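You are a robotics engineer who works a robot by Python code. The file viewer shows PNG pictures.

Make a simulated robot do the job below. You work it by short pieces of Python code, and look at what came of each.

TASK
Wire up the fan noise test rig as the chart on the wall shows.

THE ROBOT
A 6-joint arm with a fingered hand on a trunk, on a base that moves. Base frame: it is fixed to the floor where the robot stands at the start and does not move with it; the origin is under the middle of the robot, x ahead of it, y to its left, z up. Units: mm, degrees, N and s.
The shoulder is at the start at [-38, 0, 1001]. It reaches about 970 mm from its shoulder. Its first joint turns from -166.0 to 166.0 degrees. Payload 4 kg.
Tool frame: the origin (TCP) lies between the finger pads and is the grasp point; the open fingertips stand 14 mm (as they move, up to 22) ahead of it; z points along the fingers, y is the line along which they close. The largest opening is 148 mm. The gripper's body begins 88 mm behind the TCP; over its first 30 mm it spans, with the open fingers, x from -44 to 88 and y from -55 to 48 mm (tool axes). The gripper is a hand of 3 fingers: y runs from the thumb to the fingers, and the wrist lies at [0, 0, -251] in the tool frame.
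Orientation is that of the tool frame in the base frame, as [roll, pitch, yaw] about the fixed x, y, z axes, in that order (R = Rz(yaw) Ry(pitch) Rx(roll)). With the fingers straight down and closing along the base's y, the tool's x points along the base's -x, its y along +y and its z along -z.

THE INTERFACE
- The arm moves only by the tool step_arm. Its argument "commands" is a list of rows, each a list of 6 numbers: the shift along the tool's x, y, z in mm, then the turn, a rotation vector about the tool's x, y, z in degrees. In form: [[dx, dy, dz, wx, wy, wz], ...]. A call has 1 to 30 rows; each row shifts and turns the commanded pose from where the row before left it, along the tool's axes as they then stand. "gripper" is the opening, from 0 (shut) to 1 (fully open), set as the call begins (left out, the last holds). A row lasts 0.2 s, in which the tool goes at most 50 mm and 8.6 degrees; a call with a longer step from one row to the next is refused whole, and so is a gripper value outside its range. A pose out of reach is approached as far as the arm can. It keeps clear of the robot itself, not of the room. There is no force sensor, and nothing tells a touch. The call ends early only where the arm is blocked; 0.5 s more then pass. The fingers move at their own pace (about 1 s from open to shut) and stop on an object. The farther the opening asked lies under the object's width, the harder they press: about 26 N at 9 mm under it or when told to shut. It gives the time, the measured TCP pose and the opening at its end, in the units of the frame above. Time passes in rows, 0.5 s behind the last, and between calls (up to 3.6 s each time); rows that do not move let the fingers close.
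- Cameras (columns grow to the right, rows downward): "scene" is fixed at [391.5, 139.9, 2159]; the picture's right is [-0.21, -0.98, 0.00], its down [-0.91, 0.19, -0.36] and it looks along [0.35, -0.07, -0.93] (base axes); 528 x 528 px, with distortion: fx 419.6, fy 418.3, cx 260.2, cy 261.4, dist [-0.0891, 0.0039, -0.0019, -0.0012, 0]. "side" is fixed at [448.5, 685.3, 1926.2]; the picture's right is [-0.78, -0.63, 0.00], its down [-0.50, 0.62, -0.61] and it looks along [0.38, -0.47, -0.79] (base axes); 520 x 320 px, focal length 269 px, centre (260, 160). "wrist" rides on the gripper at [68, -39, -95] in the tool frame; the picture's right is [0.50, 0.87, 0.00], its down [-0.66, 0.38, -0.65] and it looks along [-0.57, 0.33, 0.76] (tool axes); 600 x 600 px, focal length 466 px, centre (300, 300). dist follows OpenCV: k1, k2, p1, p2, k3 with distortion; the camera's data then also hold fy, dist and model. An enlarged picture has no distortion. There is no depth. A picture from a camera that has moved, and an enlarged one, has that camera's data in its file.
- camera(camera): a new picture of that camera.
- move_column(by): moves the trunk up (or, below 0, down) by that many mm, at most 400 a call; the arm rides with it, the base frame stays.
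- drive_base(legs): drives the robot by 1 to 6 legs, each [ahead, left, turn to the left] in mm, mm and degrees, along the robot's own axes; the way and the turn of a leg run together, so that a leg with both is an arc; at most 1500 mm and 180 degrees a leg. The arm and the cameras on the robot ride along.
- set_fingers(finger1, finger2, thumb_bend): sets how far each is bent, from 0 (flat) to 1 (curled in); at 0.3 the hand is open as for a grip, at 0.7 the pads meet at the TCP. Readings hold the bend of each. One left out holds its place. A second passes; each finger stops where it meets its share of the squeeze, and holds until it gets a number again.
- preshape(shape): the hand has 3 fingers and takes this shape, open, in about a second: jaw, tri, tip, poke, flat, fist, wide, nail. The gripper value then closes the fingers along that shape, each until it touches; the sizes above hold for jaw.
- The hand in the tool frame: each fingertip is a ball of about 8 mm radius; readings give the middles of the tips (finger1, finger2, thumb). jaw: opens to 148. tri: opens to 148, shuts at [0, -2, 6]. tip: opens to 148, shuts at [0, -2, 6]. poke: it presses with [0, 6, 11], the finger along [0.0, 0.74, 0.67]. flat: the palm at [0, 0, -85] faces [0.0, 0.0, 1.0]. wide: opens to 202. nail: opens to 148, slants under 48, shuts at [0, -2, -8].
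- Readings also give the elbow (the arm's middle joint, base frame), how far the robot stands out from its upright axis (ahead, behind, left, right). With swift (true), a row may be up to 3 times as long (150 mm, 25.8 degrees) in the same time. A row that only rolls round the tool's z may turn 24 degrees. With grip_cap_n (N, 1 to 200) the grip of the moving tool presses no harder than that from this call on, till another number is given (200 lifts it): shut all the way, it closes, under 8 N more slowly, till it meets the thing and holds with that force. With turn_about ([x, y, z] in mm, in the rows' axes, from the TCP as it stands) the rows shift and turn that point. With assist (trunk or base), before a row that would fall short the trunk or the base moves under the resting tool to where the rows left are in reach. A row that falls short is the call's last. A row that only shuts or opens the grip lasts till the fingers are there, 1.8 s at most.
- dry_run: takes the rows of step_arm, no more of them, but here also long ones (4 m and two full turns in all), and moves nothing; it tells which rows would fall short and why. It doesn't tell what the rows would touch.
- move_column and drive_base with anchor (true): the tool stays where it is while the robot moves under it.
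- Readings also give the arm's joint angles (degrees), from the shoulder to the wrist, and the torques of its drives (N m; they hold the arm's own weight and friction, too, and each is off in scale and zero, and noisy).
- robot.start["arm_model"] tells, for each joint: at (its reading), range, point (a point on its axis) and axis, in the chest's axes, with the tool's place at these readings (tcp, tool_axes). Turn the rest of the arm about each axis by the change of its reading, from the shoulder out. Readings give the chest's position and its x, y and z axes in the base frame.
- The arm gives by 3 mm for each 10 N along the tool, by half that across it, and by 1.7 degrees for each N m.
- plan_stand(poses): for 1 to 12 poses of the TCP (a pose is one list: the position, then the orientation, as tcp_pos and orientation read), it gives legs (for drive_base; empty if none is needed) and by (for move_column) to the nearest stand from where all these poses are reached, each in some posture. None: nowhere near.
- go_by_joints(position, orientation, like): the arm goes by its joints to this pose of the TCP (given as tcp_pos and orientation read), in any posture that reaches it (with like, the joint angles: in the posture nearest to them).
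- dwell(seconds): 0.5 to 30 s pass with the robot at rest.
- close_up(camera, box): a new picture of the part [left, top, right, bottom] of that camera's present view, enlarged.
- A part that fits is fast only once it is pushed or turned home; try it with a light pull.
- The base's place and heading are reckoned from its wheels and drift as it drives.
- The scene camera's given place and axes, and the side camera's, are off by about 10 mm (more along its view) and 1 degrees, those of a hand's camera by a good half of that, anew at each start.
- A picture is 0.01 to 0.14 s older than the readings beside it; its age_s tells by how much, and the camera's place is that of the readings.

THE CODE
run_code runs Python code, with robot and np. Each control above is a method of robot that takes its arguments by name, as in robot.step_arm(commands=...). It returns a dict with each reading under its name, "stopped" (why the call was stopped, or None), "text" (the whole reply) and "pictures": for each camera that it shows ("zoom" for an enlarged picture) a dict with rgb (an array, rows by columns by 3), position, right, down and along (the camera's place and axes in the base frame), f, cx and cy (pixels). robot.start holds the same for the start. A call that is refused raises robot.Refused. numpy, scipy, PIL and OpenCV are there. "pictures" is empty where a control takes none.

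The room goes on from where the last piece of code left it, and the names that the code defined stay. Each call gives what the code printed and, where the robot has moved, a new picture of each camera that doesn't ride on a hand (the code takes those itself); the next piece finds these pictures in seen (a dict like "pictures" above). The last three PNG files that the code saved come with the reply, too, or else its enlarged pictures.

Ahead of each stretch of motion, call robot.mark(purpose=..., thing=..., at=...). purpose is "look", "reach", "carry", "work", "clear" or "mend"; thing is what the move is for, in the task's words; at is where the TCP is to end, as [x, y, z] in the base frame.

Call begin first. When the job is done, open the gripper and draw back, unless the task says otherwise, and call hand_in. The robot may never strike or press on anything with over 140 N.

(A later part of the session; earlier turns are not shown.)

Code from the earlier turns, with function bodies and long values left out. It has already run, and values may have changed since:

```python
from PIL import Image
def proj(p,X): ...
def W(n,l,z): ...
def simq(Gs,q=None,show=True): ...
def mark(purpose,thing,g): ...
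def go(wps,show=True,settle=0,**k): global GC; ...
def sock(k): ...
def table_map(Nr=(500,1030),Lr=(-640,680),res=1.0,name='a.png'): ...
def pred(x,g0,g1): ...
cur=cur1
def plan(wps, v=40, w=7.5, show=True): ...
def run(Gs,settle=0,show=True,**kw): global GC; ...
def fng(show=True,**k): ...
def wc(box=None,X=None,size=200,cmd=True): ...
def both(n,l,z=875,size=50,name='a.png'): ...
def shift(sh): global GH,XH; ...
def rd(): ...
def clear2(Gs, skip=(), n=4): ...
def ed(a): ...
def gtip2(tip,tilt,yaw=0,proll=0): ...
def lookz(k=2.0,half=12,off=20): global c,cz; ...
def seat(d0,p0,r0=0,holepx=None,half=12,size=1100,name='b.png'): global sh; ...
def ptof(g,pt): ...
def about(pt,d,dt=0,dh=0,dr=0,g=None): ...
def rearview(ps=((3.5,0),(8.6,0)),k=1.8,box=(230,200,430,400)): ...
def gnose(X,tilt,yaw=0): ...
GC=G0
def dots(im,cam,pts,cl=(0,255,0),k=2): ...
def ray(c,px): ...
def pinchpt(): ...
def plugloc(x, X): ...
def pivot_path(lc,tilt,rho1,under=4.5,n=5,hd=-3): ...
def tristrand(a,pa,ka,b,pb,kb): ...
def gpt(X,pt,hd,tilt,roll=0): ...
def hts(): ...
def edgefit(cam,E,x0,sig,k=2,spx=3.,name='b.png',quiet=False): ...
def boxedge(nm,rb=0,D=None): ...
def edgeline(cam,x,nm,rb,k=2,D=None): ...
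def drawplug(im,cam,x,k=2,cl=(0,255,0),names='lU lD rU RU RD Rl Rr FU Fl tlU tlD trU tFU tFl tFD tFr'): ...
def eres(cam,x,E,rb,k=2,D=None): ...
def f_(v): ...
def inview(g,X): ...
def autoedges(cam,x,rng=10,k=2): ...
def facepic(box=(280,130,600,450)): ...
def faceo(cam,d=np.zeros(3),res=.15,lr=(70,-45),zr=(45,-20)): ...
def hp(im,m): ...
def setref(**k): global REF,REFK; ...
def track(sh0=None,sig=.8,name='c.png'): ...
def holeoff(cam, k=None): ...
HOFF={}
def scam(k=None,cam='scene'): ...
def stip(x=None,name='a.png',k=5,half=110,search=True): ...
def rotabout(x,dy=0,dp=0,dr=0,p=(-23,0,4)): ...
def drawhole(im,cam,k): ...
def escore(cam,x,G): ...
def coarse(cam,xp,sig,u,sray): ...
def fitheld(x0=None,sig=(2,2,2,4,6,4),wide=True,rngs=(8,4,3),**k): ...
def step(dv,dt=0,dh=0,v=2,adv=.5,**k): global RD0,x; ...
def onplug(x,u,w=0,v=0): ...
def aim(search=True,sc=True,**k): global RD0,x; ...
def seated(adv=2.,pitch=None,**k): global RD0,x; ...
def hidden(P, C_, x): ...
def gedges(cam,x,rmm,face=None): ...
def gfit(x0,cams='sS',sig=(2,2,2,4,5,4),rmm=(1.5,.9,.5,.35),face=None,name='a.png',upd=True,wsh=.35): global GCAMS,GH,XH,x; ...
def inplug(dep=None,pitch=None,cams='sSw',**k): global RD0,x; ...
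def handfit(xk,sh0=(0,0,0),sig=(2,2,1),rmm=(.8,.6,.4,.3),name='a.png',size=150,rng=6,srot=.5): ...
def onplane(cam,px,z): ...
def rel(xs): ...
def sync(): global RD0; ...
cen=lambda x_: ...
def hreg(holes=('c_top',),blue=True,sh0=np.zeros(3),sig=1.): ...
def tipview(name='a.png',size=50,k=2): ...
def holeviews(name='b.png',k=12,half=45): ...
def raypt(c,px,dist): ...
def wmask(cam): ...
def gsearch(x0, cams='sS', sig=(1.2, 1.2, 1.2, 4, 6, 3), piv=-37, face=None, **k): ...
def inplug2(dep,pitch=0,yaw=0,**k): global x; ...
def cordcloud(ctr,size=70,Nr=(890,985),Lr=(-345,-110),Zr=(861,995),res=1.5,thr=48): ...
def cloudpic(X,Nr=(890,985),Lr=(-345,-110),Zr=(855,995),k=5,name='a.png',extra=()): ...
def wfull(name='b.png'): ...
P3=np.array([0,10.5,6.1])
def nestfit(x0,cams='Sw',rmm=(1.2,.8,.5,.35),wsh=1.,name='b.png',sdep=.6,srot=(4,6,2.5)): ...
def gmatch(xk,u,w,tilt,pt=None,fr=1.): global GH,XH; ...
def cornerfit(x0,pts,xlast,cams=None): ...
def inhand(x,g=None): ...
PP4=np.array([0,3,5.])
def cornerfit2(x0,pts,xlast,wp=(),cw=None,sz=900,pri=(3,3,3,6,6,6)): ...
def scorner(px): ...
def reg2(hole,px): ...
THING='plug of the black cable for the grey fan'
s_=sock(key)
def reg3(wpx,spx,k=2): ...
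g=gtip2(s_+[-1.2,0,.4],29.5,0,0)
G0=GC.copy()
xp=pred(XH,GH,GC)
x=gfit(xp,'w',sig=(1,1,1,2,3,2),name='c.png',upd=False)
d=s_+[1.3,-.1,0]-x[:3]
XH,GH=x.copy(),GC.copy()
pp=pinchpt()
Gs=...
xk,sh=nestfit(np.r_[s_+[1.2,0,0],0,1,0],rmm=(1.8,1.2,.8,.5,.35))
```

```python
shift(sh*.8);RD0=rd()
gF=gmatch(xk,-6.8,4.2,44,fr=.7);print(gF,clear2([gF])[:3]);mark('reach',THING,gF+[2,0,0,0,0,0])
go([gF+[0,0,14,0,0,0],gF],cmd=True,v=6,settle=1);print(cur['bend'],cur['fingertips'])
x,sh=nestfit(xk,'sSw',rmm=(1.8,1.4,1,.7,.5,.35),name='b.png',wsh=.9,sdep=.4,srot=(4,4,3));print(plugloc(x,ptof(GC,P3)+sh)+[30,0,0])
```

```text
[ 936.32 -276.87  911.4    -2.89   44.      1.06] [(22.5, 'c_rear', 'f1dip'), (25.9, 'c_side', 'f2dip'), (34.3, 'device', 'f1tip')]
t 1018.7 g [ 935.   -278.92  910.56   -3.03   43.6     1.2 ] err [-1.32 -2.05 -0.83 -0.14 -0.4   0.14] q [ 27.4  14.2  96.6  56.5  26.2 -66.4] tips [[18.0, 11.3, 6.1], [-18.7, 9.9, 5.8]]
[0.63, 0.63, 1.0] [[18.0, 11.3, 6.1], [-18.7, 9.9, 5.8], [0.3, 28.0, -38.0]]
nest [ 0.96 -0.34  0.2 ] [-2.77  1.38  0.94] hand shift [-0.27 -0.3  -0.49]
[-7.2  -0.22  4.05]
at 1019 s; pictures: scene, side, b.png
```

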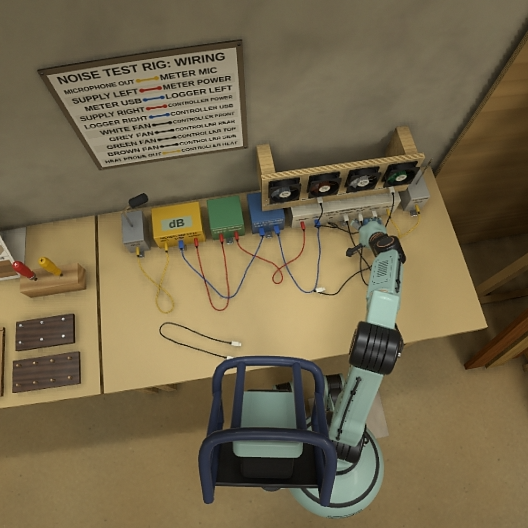

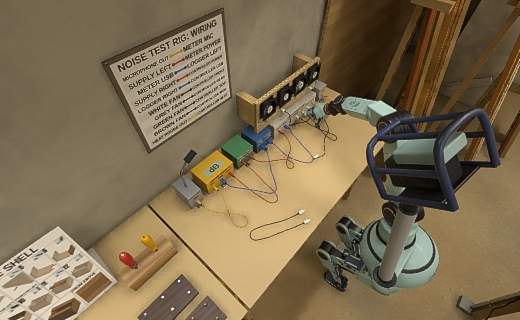

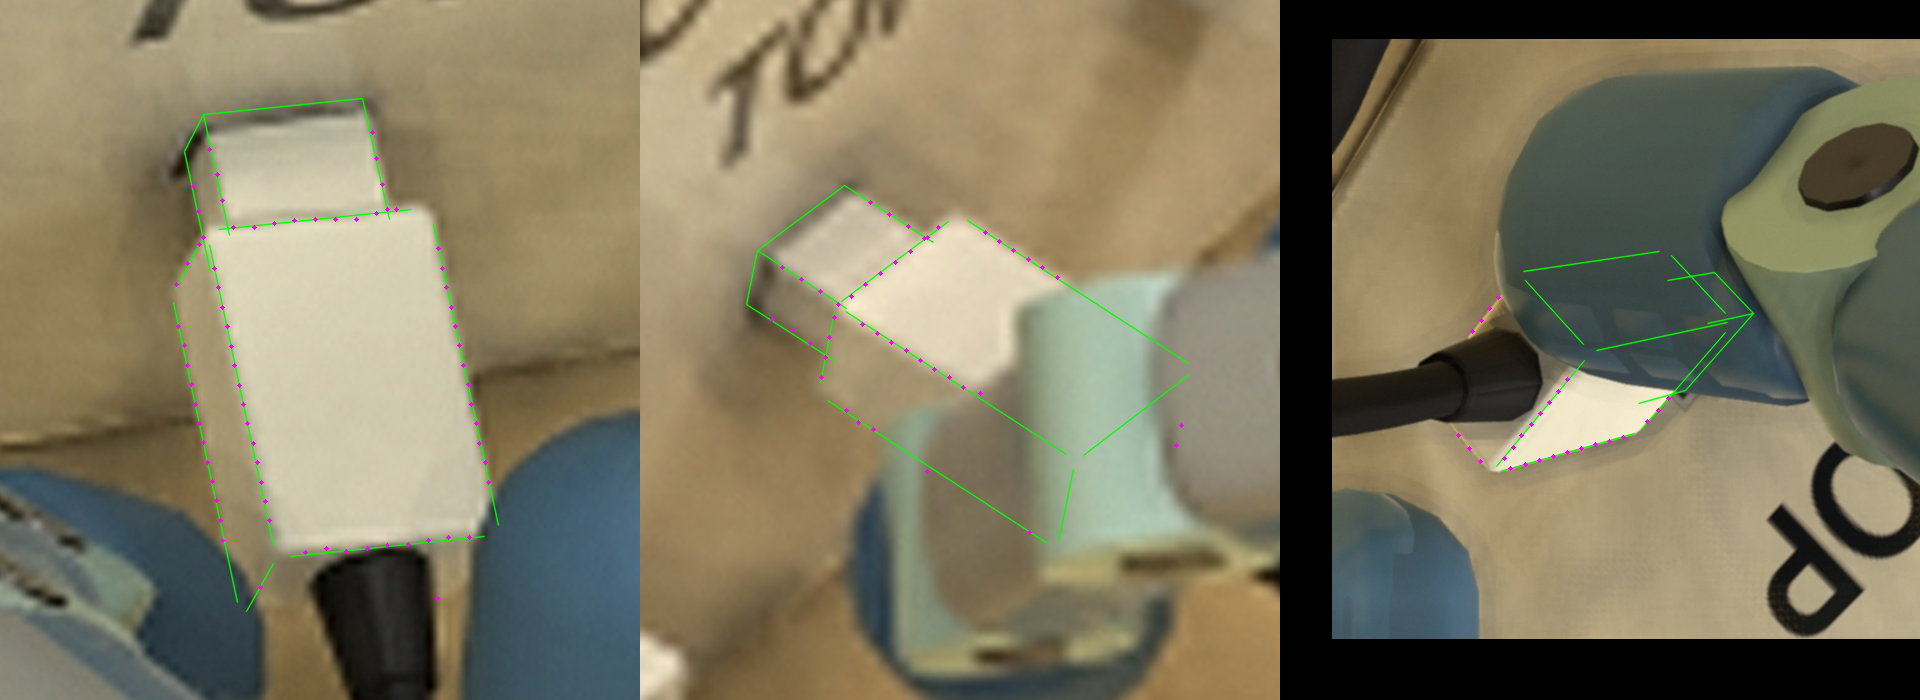

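```python
xk=x.copy();shift(sh);RD0=rd()
fng(a=.685,b=.685)
x,sh=nestfit(xk,'sS',rmm=(1.4,1,.7,.5,.35),name='b.png',sdep=.6,srot=(4,4,3));print(rel(x),inhand(x))
c=wc(X=W(*onplug(x,-5)),size=150);Image.fromarray(np.clip(c['rgb']*1.6,0,255).astype(np.uint8)).resize((900,900)).save('c.png')
```

```text
t 1019.6 bend [0.68, 0.68, 1.0] [[10.8, 6.7, 6.5], [-11.1, 6.0, 5.5], [0.3, 28.0, -38.0]] w 35.4
nest [ 0.76 -0.28  0.14] [-2.57  0.08  0.71] hand shift [-0. -0. -0.]
[[-9.5, 10.7, 0.4], [-10.8, -11.2, 0.5]] [-13.2  -0.1  -1.2   0.3   1.1  -0.4]
at 1020 s; pictures: scene, side, b.png, c.png
```

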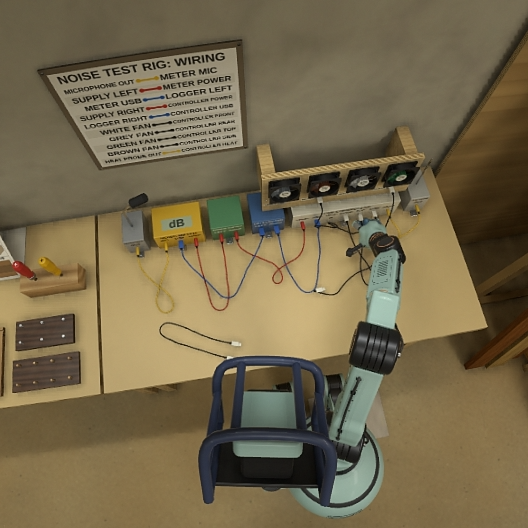

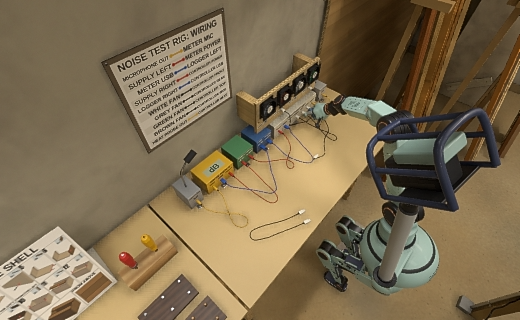

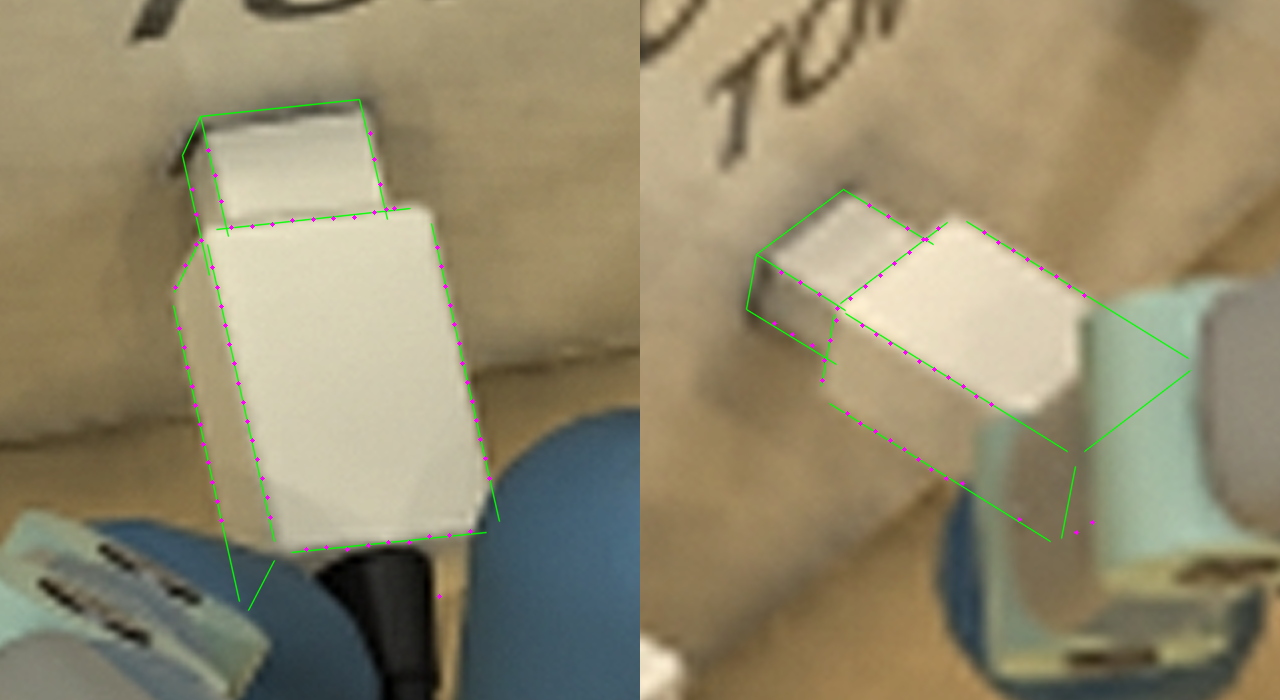

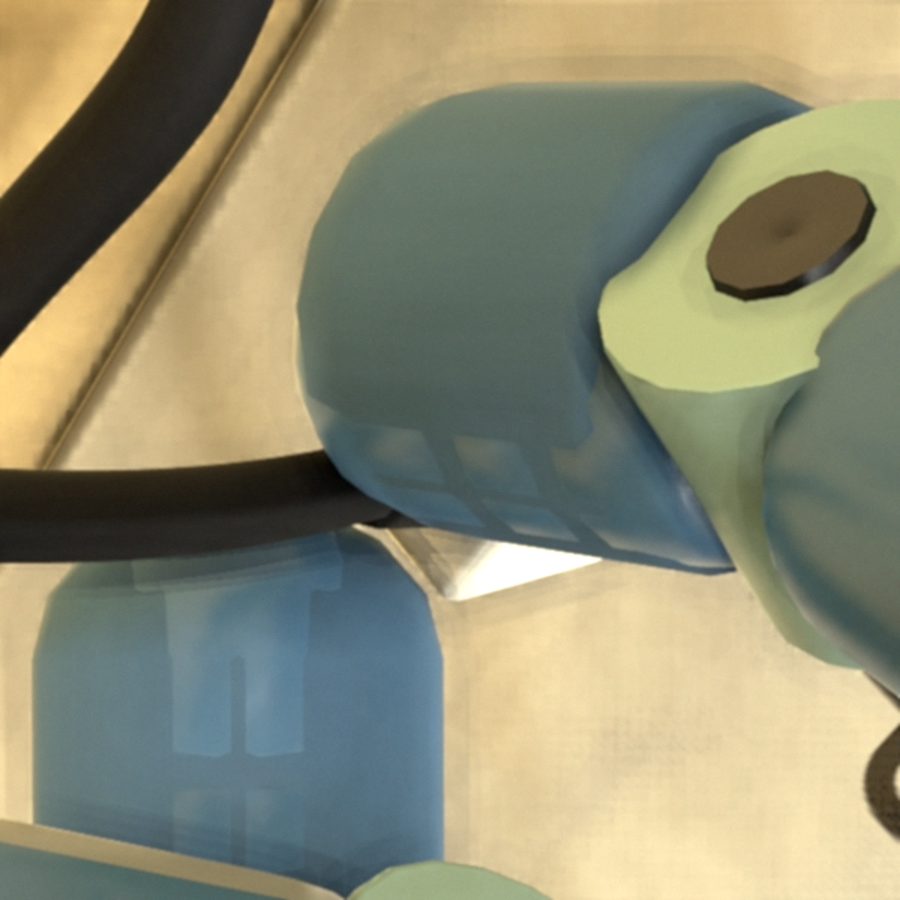

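```python
xk=x.copy()
run([GC+[1,0,.8,0,0,0],GC+[2,0,1.6,0,0,0]])
fng(a=.725,b=.725)
x=gfit(xk+[-1,0,0,0,2,0],'sS',sig=(1.5,1.5,1.5,4,5,4),rmm=(2,1.5,1.1,.8,.5,.35),face=s_[0],name='b.png');print(rel(x),inhand(x))
c=wc(X=W(*onplug(x,-5)),size=150);Image.fromarray(np.clip(c['rgb']*1.6,0,255).astype(np.uint8)).resize((900,900)).save('c.png')
```

```text
t 1020.5 g [ 936.52 -279.24  912.76   -2.93   43.6     1.2 ] err [-1.54 -2.06  0.25 -0.04 -0.4   0.14] q [ 27.3  14.2  96.1  55.7  26.3 -65.5] tips [[10.8, 6.7, 6.5], [-9.9, 6.0, 6.1]]
t 1021.5 bend [0.7, 0.7, 1.0] [[8.0, 3.4, 4.7], [-8.8, 4.2, 5.9], [0.1, 27.8, -42.3]] w 38.9
plug rel [-3.97  1.96  0.92] ypr [-2.69 -3.66  1.19] sd [0.08 0.08 0.16 0.23 0.42 0.6 ] n [64, 28] wrist off 
[[-6.2, 5.8, -2.2], [-4.9, -11.0, -2.4]] [-6.3 -2.2 -2.7  0.1 -2.7  0.1]
at 1022 s; pictures: scene, side, b.png, c.png
```

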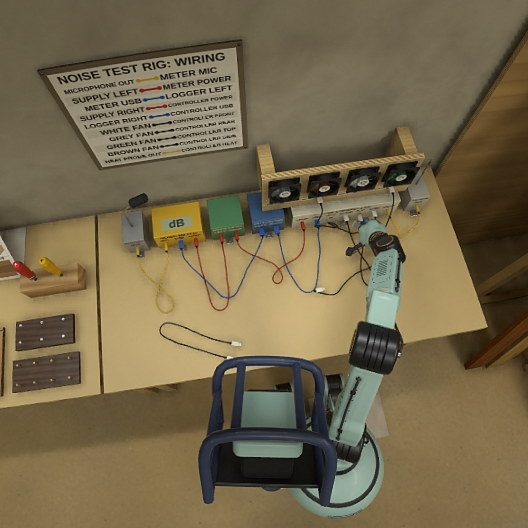

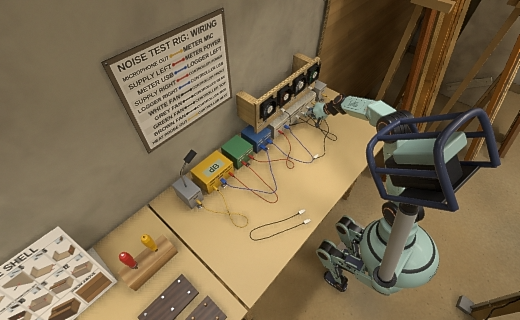

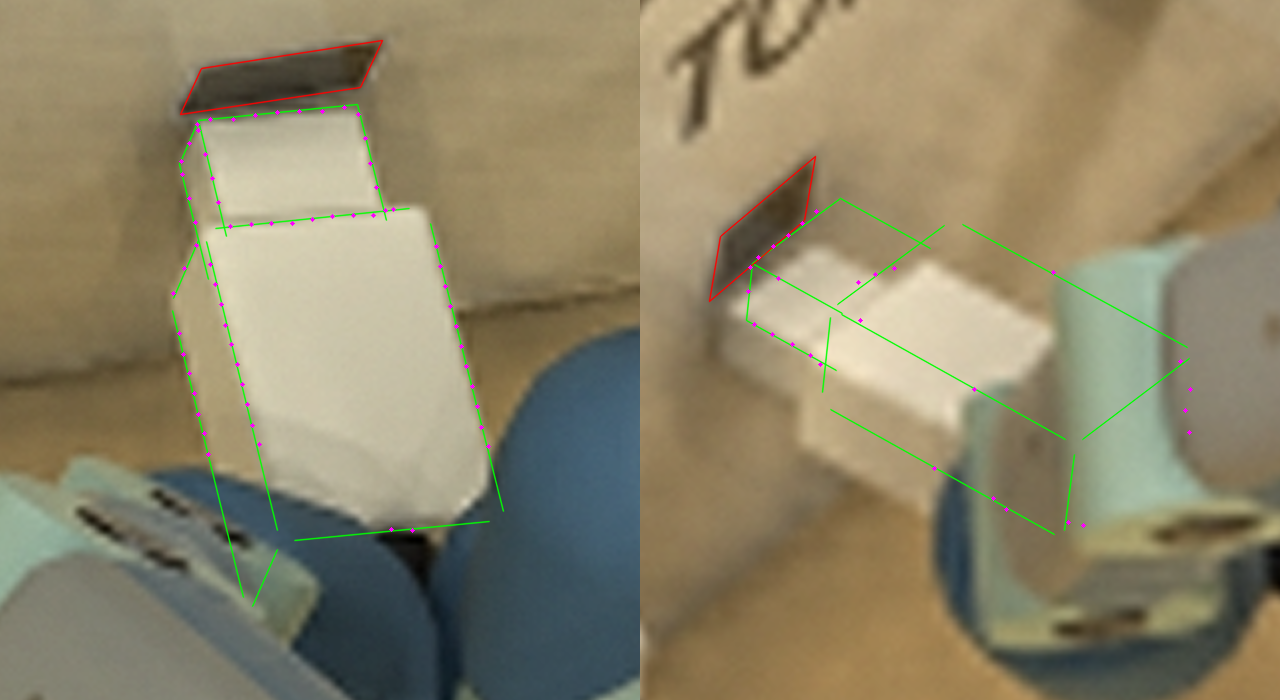

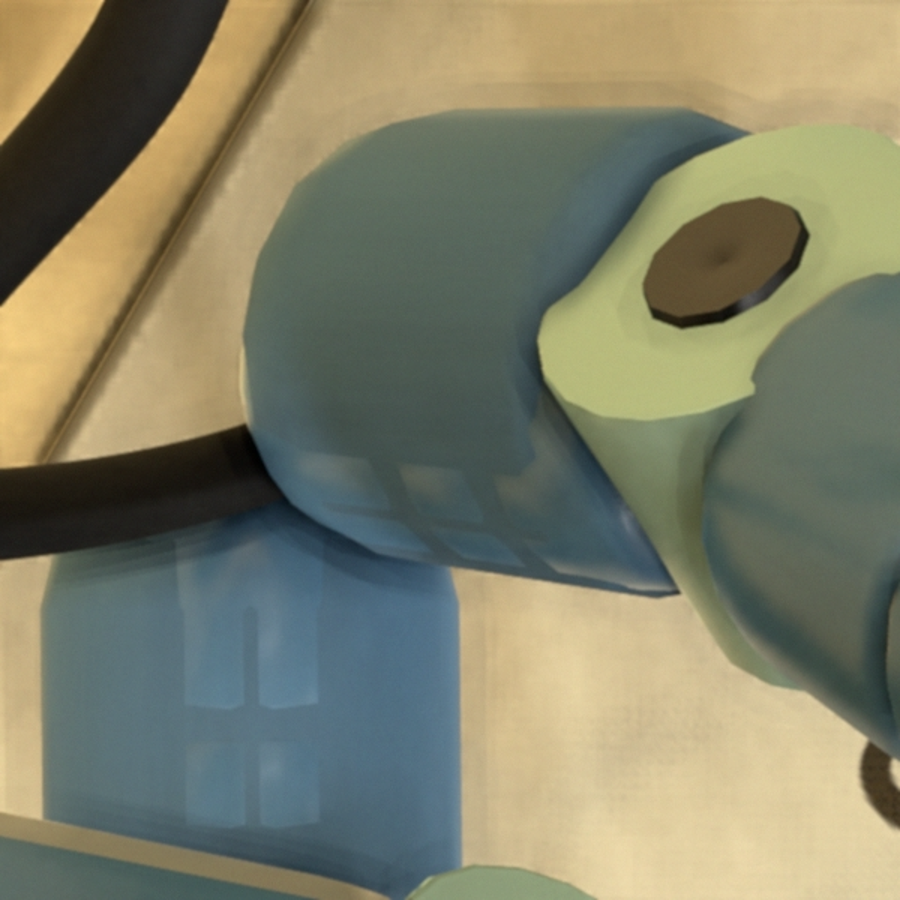

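```python
x=gfit(np.r_[s_+[-1.7,.7,-4],-2.7,-3,1],'sS',sig=(1.5,1.5,1.5,4,5,4),rmm=(1.5,1.1,.8,.5,.35),face=s_[0],name='b.png');print(rel(x),inhand(x))
key='f_grey';s_=sock(key);RD0=rd();pp=pinchpt()
wp=[about(pp,np.array([-5,0,10.])),gtip2(np.array([955,-262,965.]),43,-3,0),gtip2(np.array([915,-190,1015.]),42,-5,0),gtip2(np.array([925,-90,1020.]),42,-3,0),gtip2(np.array([975,-25,1000.]),43,0,0),gtip2(s_+[-10,0,1],43,0,0)]
Gs,ok=plan(wp,v=18,w=4);simq(Gs);print(clear2(Gs),len(Gs))
tl=table_map((560,1030),(-420,330),.5)
```

```text
plug rel [-0.87 -0.4  -6.34] ypr [-2.46 -3.93  1.47] sd [0.05 0.06 0.12 0.22 0.38 0.48] n [66, 61] wrist off 
[[-9.9, 8.4, 4.6], [-8.6, -8.4, 4.5]] [-10.    0.4   4.1   0.4  -2.9   0.4]
25 rows 1 0 every row is in reach []
n 25 end q [ -7.   6.  90. -12.  29.  14.] min [ -7.  -8.  90. -12.  26. -66.] max [ 28.  13. 103.  56.  32.  14.] step [3. 3. 3. 4. 1. 5.] err 0.0
[(24.5, 'fans', 'thtip'), (26.0, 'fans', 'f2dippip'), (26.2, 'fans', 'f1dippip'), (29.5, 'c_rear', 'f1tipdip')] 25
at 1022 s; pictures: scene, side, b.png, a.png
```

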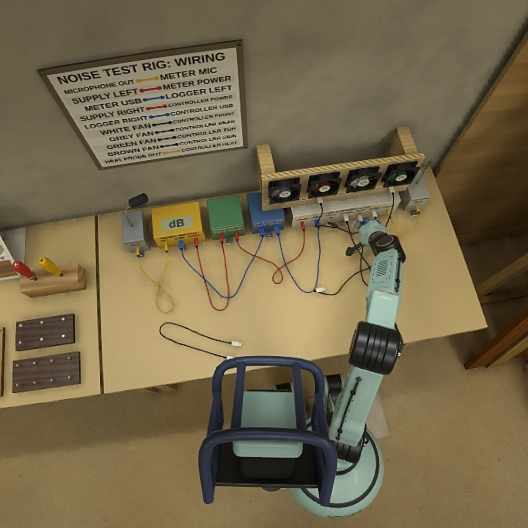

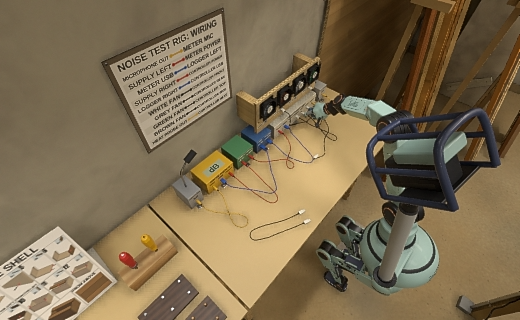

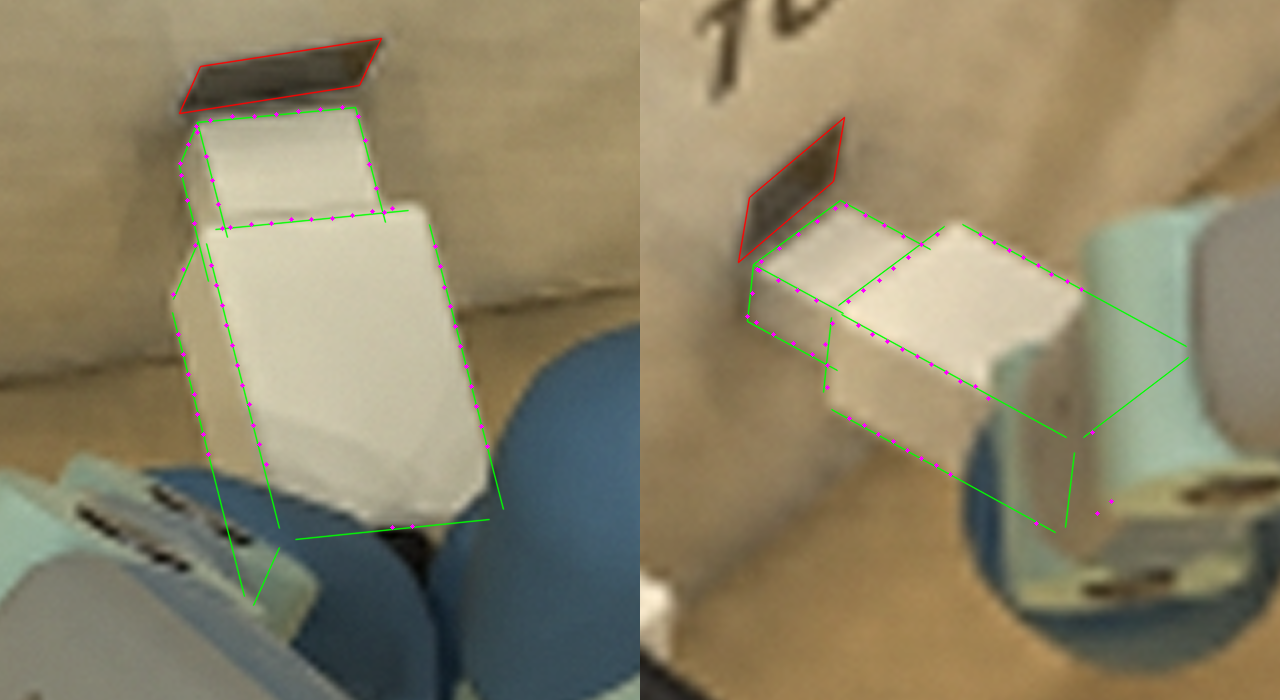

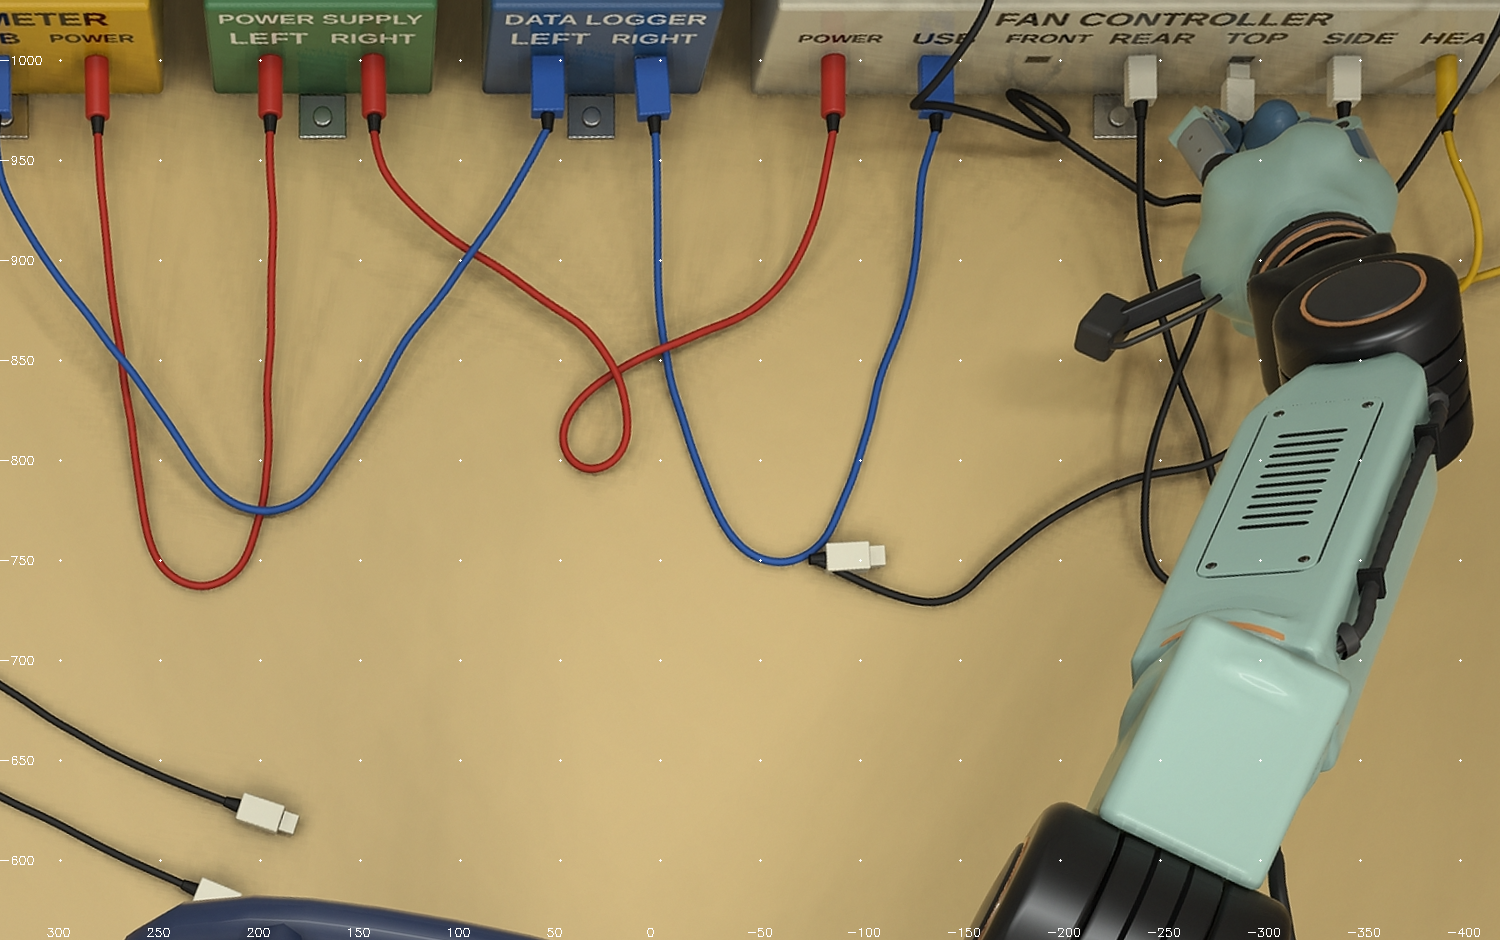

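```python
wp=[about(pp,np.array([-5,0,10.])),gtip2(np.array([955,-262,962.]),43,-3,0),gtip2(np.array([918,-190,1005.]),42,-6,0),gtip2(np.array([925,-90,1010.]),42,-6,0),gtip2(np.array([975,-25,998.]),43,-1,0),gtip2(s_+[-10,0,0],44,0,0)]
Gs,ok=plan(wp,v=17,w=4);print(clear2(Gs),len(Gs));mark('carry',THING,wp[-1]);run(Gs,settle=1)
x=gsearch(pred(XH,GH,GC),sig=(2,2,2.5,4,6,4),face=s_[0],name='a.png');print(rel(x),inhand(x),cur['joint torques'])
wfull('c.png');holeviews(k=10,half=55)
```

```text
25 rows 1 0 every row is in reach []
[(25.3, 'fans', 'thtip'), (27.2, 'fans', 'f2dippip'), (27.4, 'fans', 'f1dippip'), (29.4, 'c_rear', 'f1tipdip')] 25
t 1027.0 g [ 963.35  -16.1  1010.66   -0.23   43.9    -0.5 ] err [-0.54 -1.12  0.33  0.1  -0.1  -0.09] q [ -6.1   5.1  91.2 -12.   27.2  13.8] tips [[7.5, 4.7, 5.2], [-7.9, 5.0, 5.6]]
plug rel [-6.83 -1.69  0.92] ypr [-1.44 -7.08 -2.99] sd [0.07 0.09 0.13 0.32 0.4  0.66] n [25, 50] wrist off 
[[-12.1, 8.4, 2.2], [-11.4, -7.0, 1.5]] [-13.2   1.    0.7  -1.1  -6.1  -2.6] [1.39, -16.43, 0.83, -7.79, -0.02, -0.88, 0.14]
at 1027 s; pictures: scene, side, a.png, c.png, b.png
```

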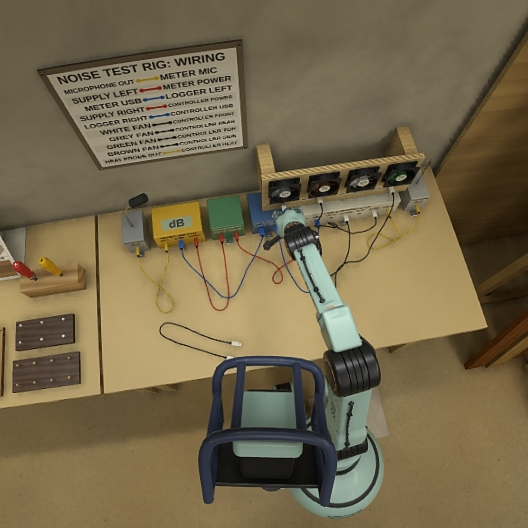

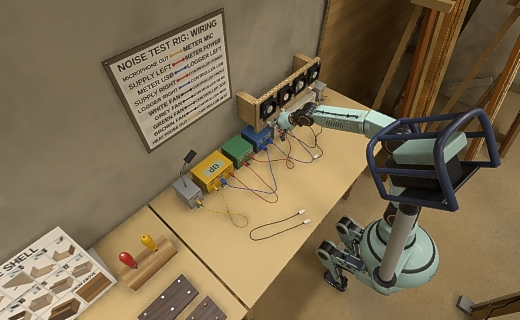

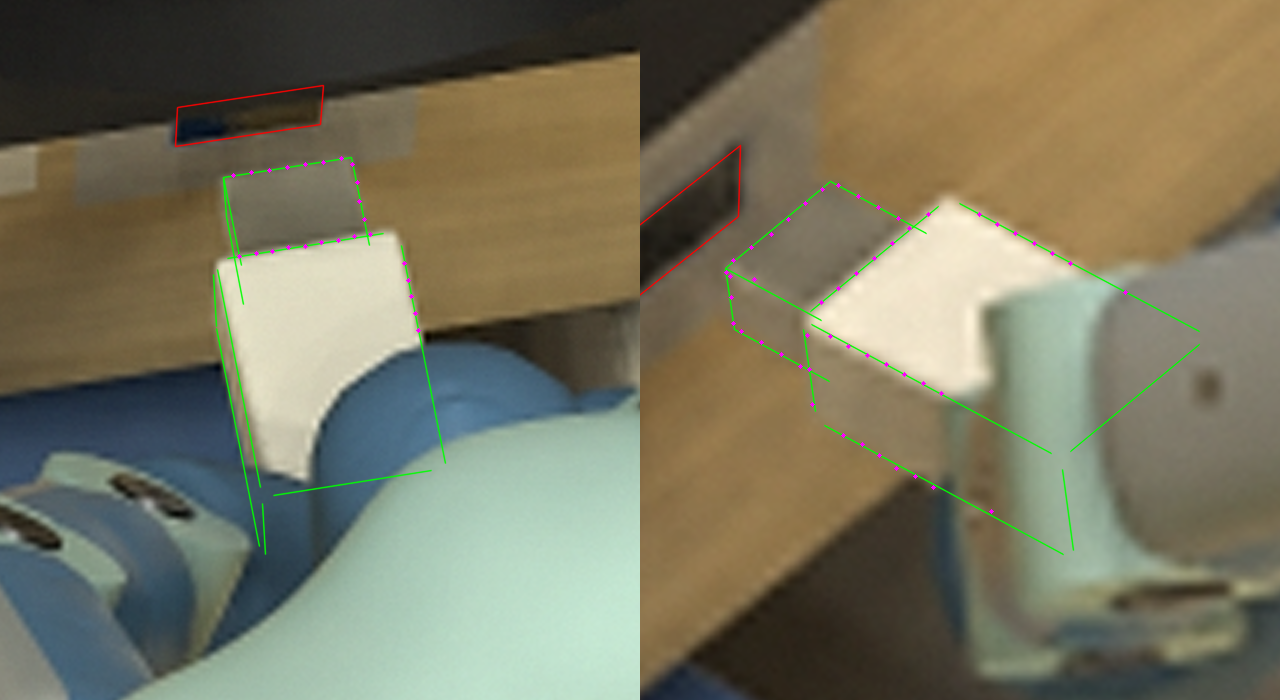

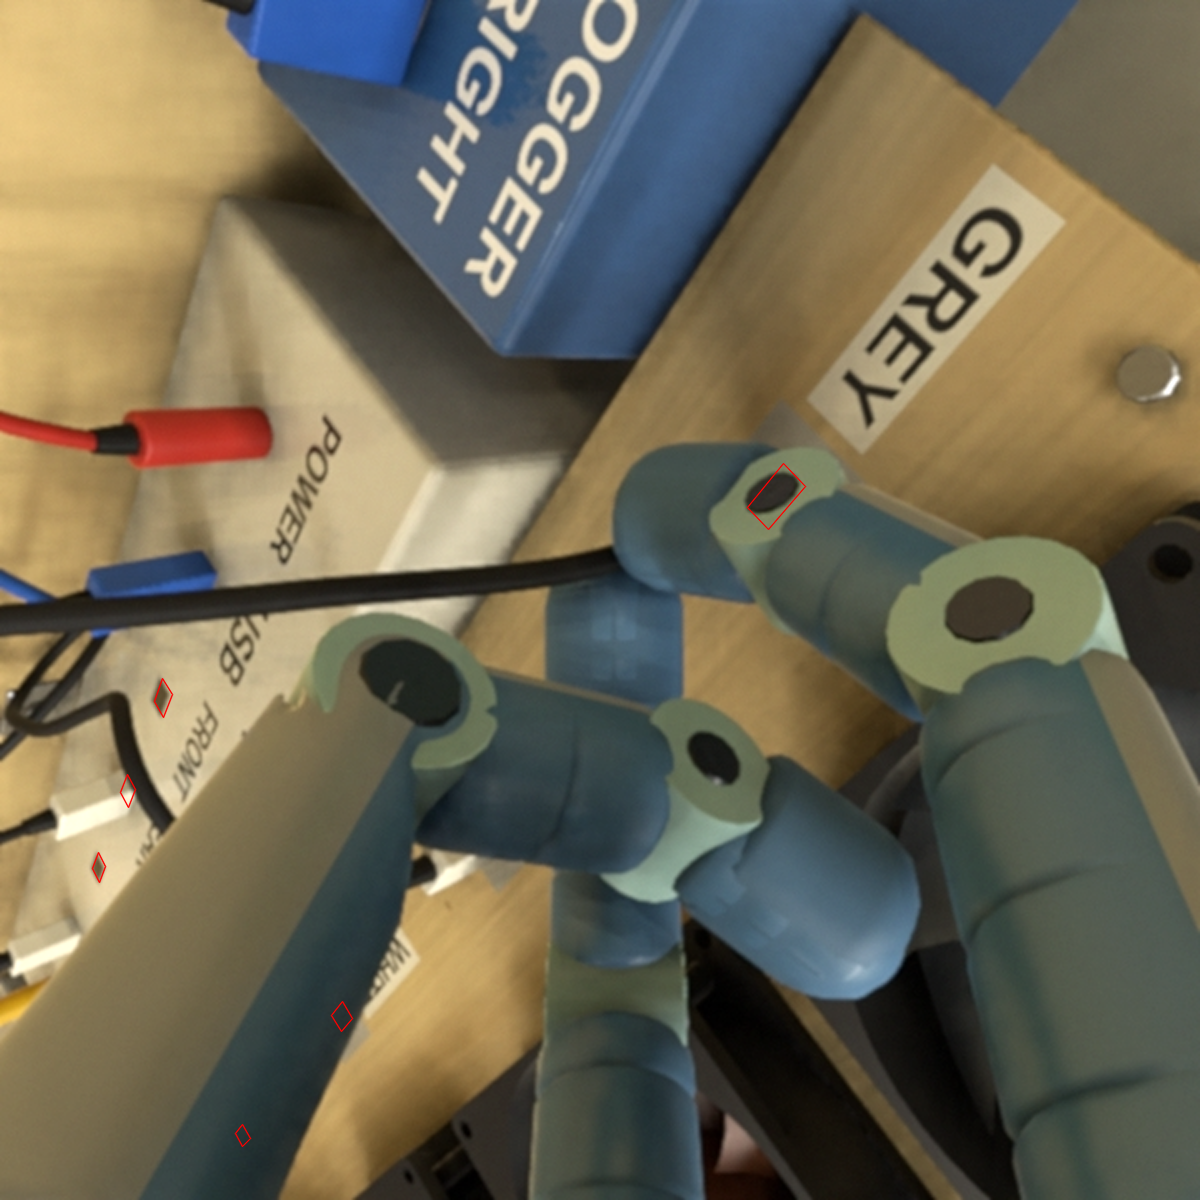

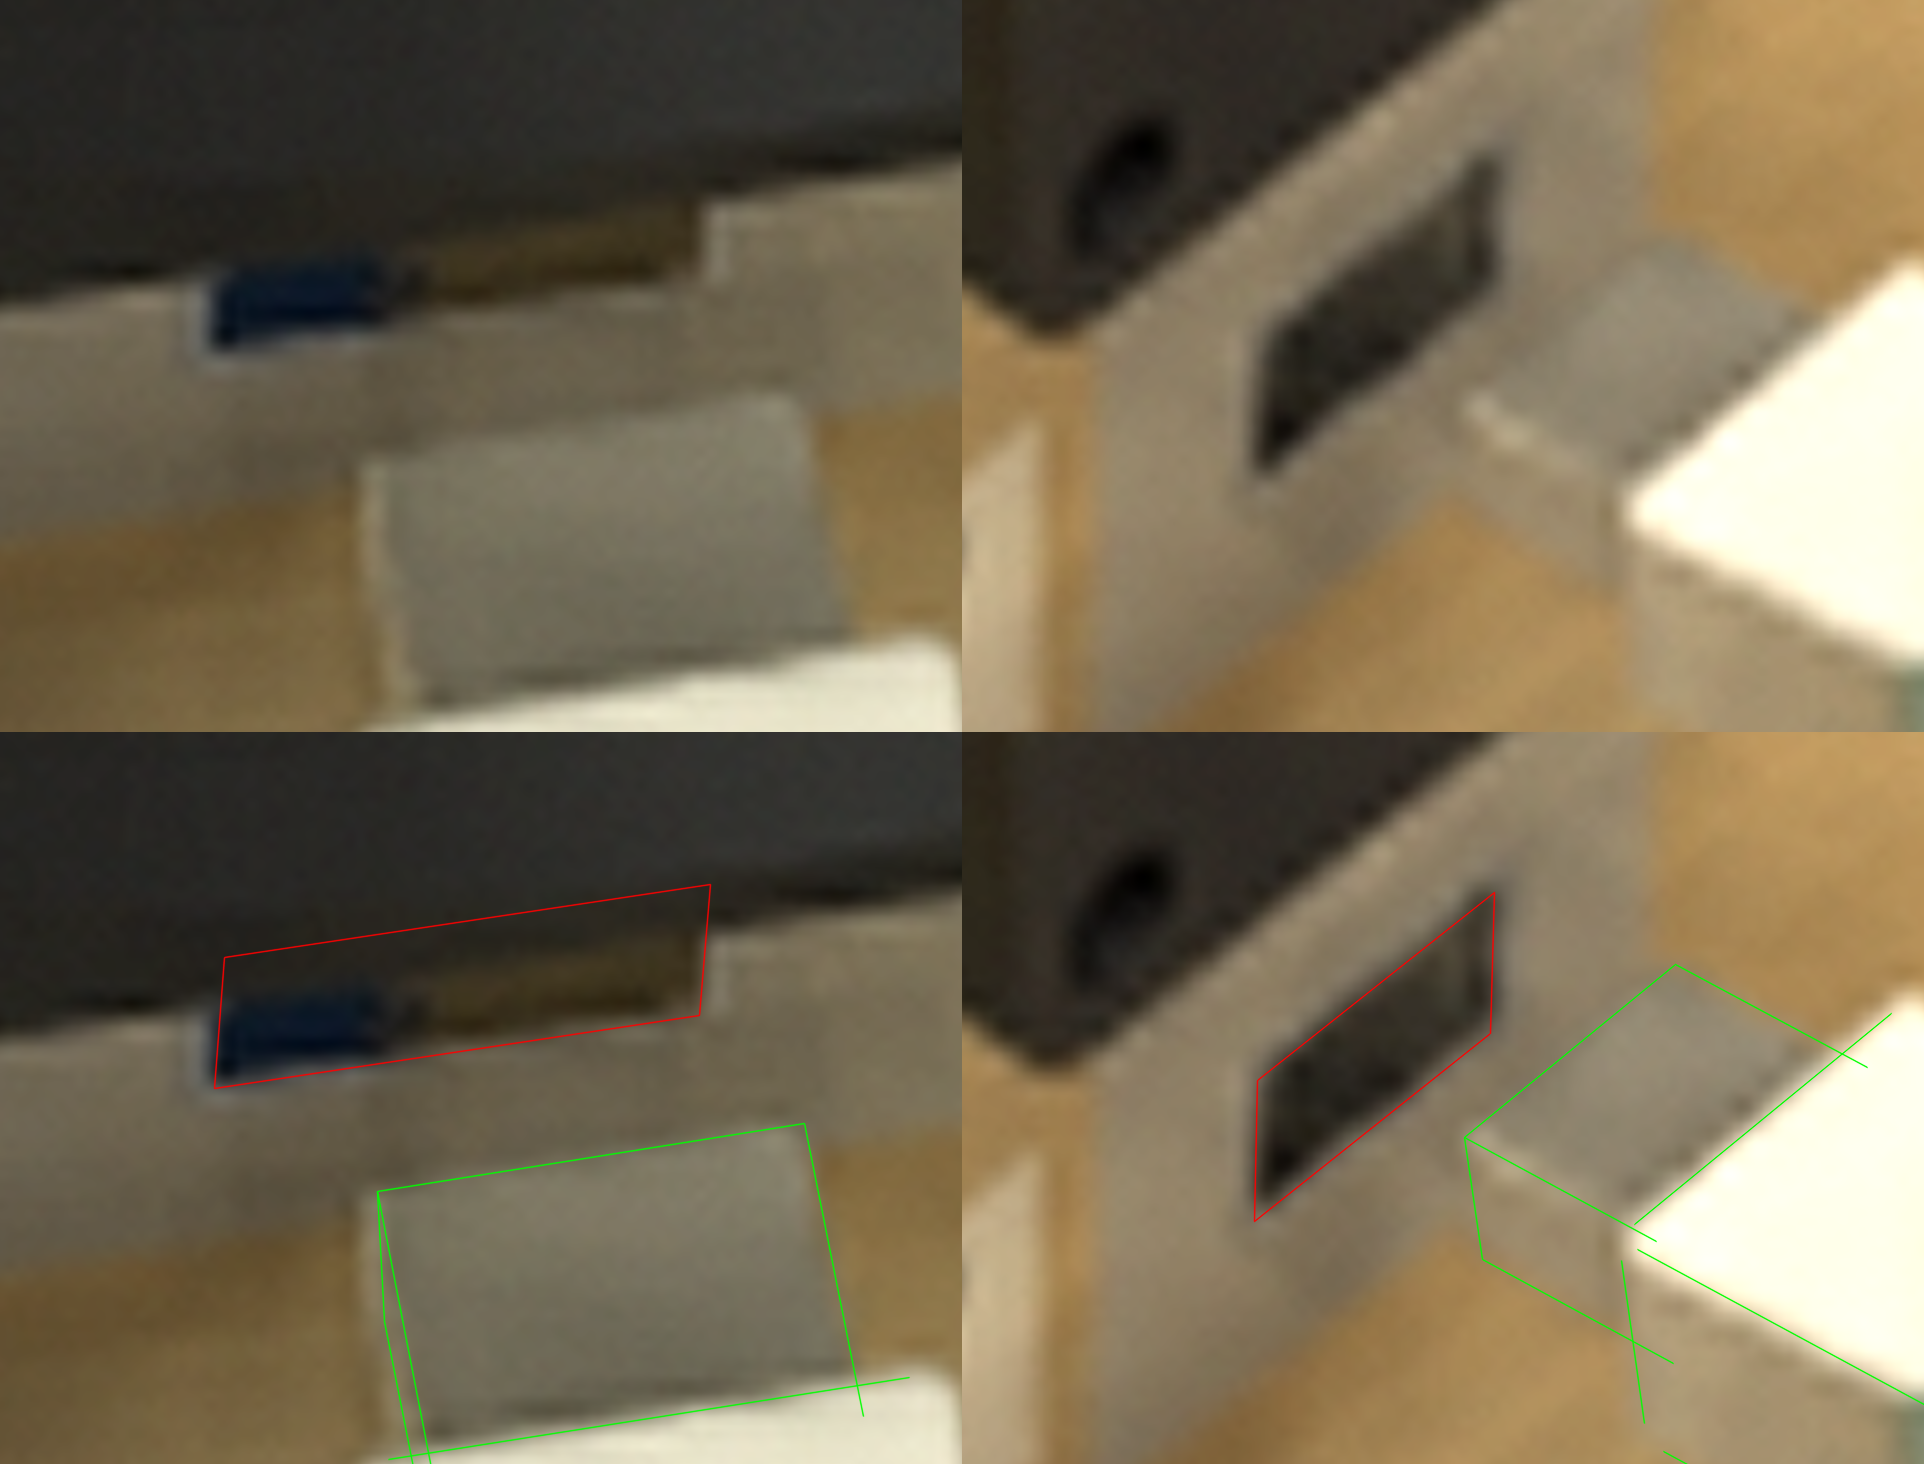

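```python
HOFF[key,'scene']=np.array([-.2,-.2]);HOFF[key,'side']=np.array([-.2,.3])
for d in ([0,.3,0,0,2,3],[0,.3,-.5,0,0,0]):
    x1=gfit(x+d,'sS',sig=(2,2,2,4,5,4),rmm=(1.2,.9,.7,.5,.35),face=s_[0],name='a.png',upd=False)
```

```text
plug rel [-6.79 -1.71  0.89] ypr [-1.34 -6.64 -2.56] sd [0.07 0.08 0.12 0.31 0.37 0.64] n [25, 55] wrist off 
plug rel [-6.75 -1.77  0.72] ypr [-1.48 -7.08 -3.19] sd [0.06 0.08 0.12 0.31 0.37 0.62] n [25, 54] wrist off 
at 1027 s; pictures: a.png
```

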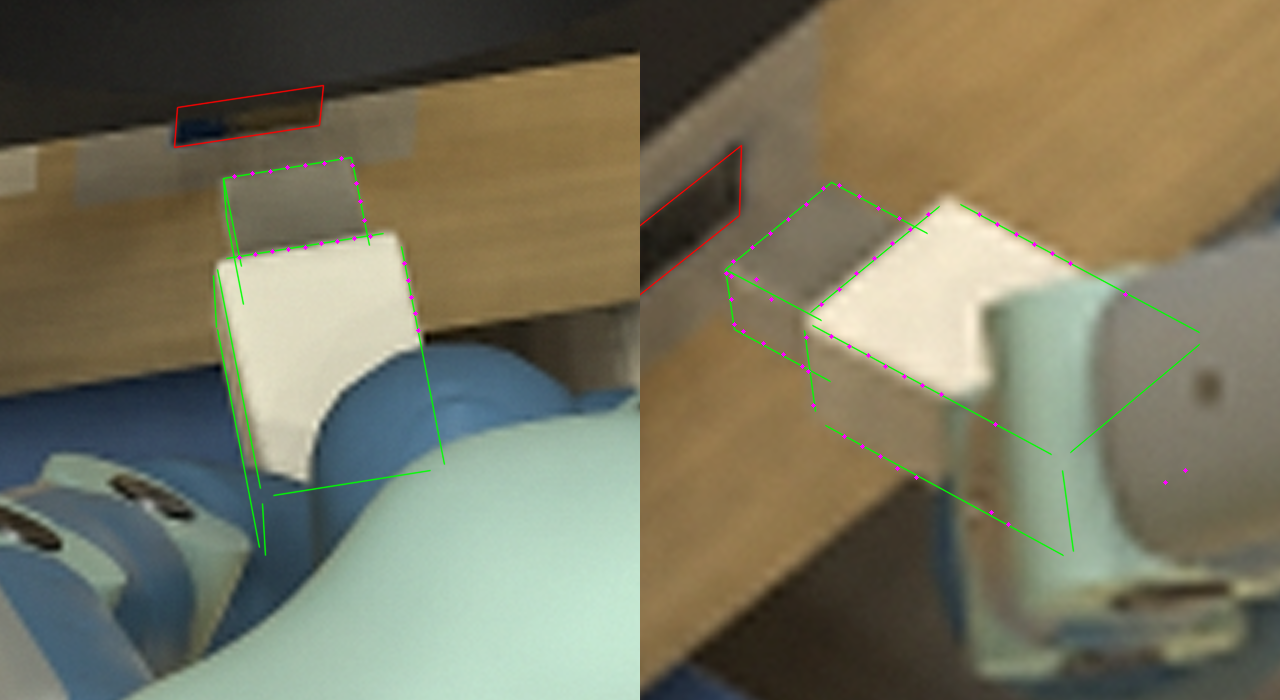

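```python
x=x1.copy();x[1]+=.15;XH,GH=x.copy(),GC.copy()
g=gtip2(s_+[-1.8,0,0],50,0,0);print(g,clear2([about(PP4,np.array([20,0,4.]),g=g)])[:3]);mark('work',THING,about(PP4,np.array([17,0,4.]),g=g))
Gs,ok=plan([g],v=3,w=2);run(Gs,settle=1)
x=gfit(pred(XH,GH,GC),'sS',sig=(1,1,1,2,3,2),rmm=(1.5,1,.8,.5,.35),face=s_[0],name='a.png');print(rel(x),cur['joint torques']);holeviews(k=10,half=55)
```

```text
[ 967.14  -15.32 1004.5     1.03   50.      2.67] [(5.2, 'fans', 'thtip'), (8.2, 'fans', 'f2dippip'), (8.3, 'fans', 'f1dippip')]
6 rows 1 0 every row is in reach []
t 1028.5 g [ 965.24  -16.78 1004.88    1.27   49.8     2.7 ] err [-1.89 -1.46  0.38  0.23 -0.2   0.03] q [-4.3  3.9 97.2 -3.7 15.9  6.7] tips [[7.5, 4.7, 5.2], [-7.9, 5.0, 5.6]]
plug rel [-2.52  0.13  1.39] ypr [1.84 2.41 0.39] sd [0.05 0.05 0.1  0.19 0.38 0.46] n [49, 61] wrist off 
[[-11.1, 9.5, 3.5], [-10.8, -5.9, 2.9]] [1.35, -16.45, 0.47, -7.76, 0.09, -0.78, 0.13]
at 1029 s; pictures: scene, side, a.png, b.png
```

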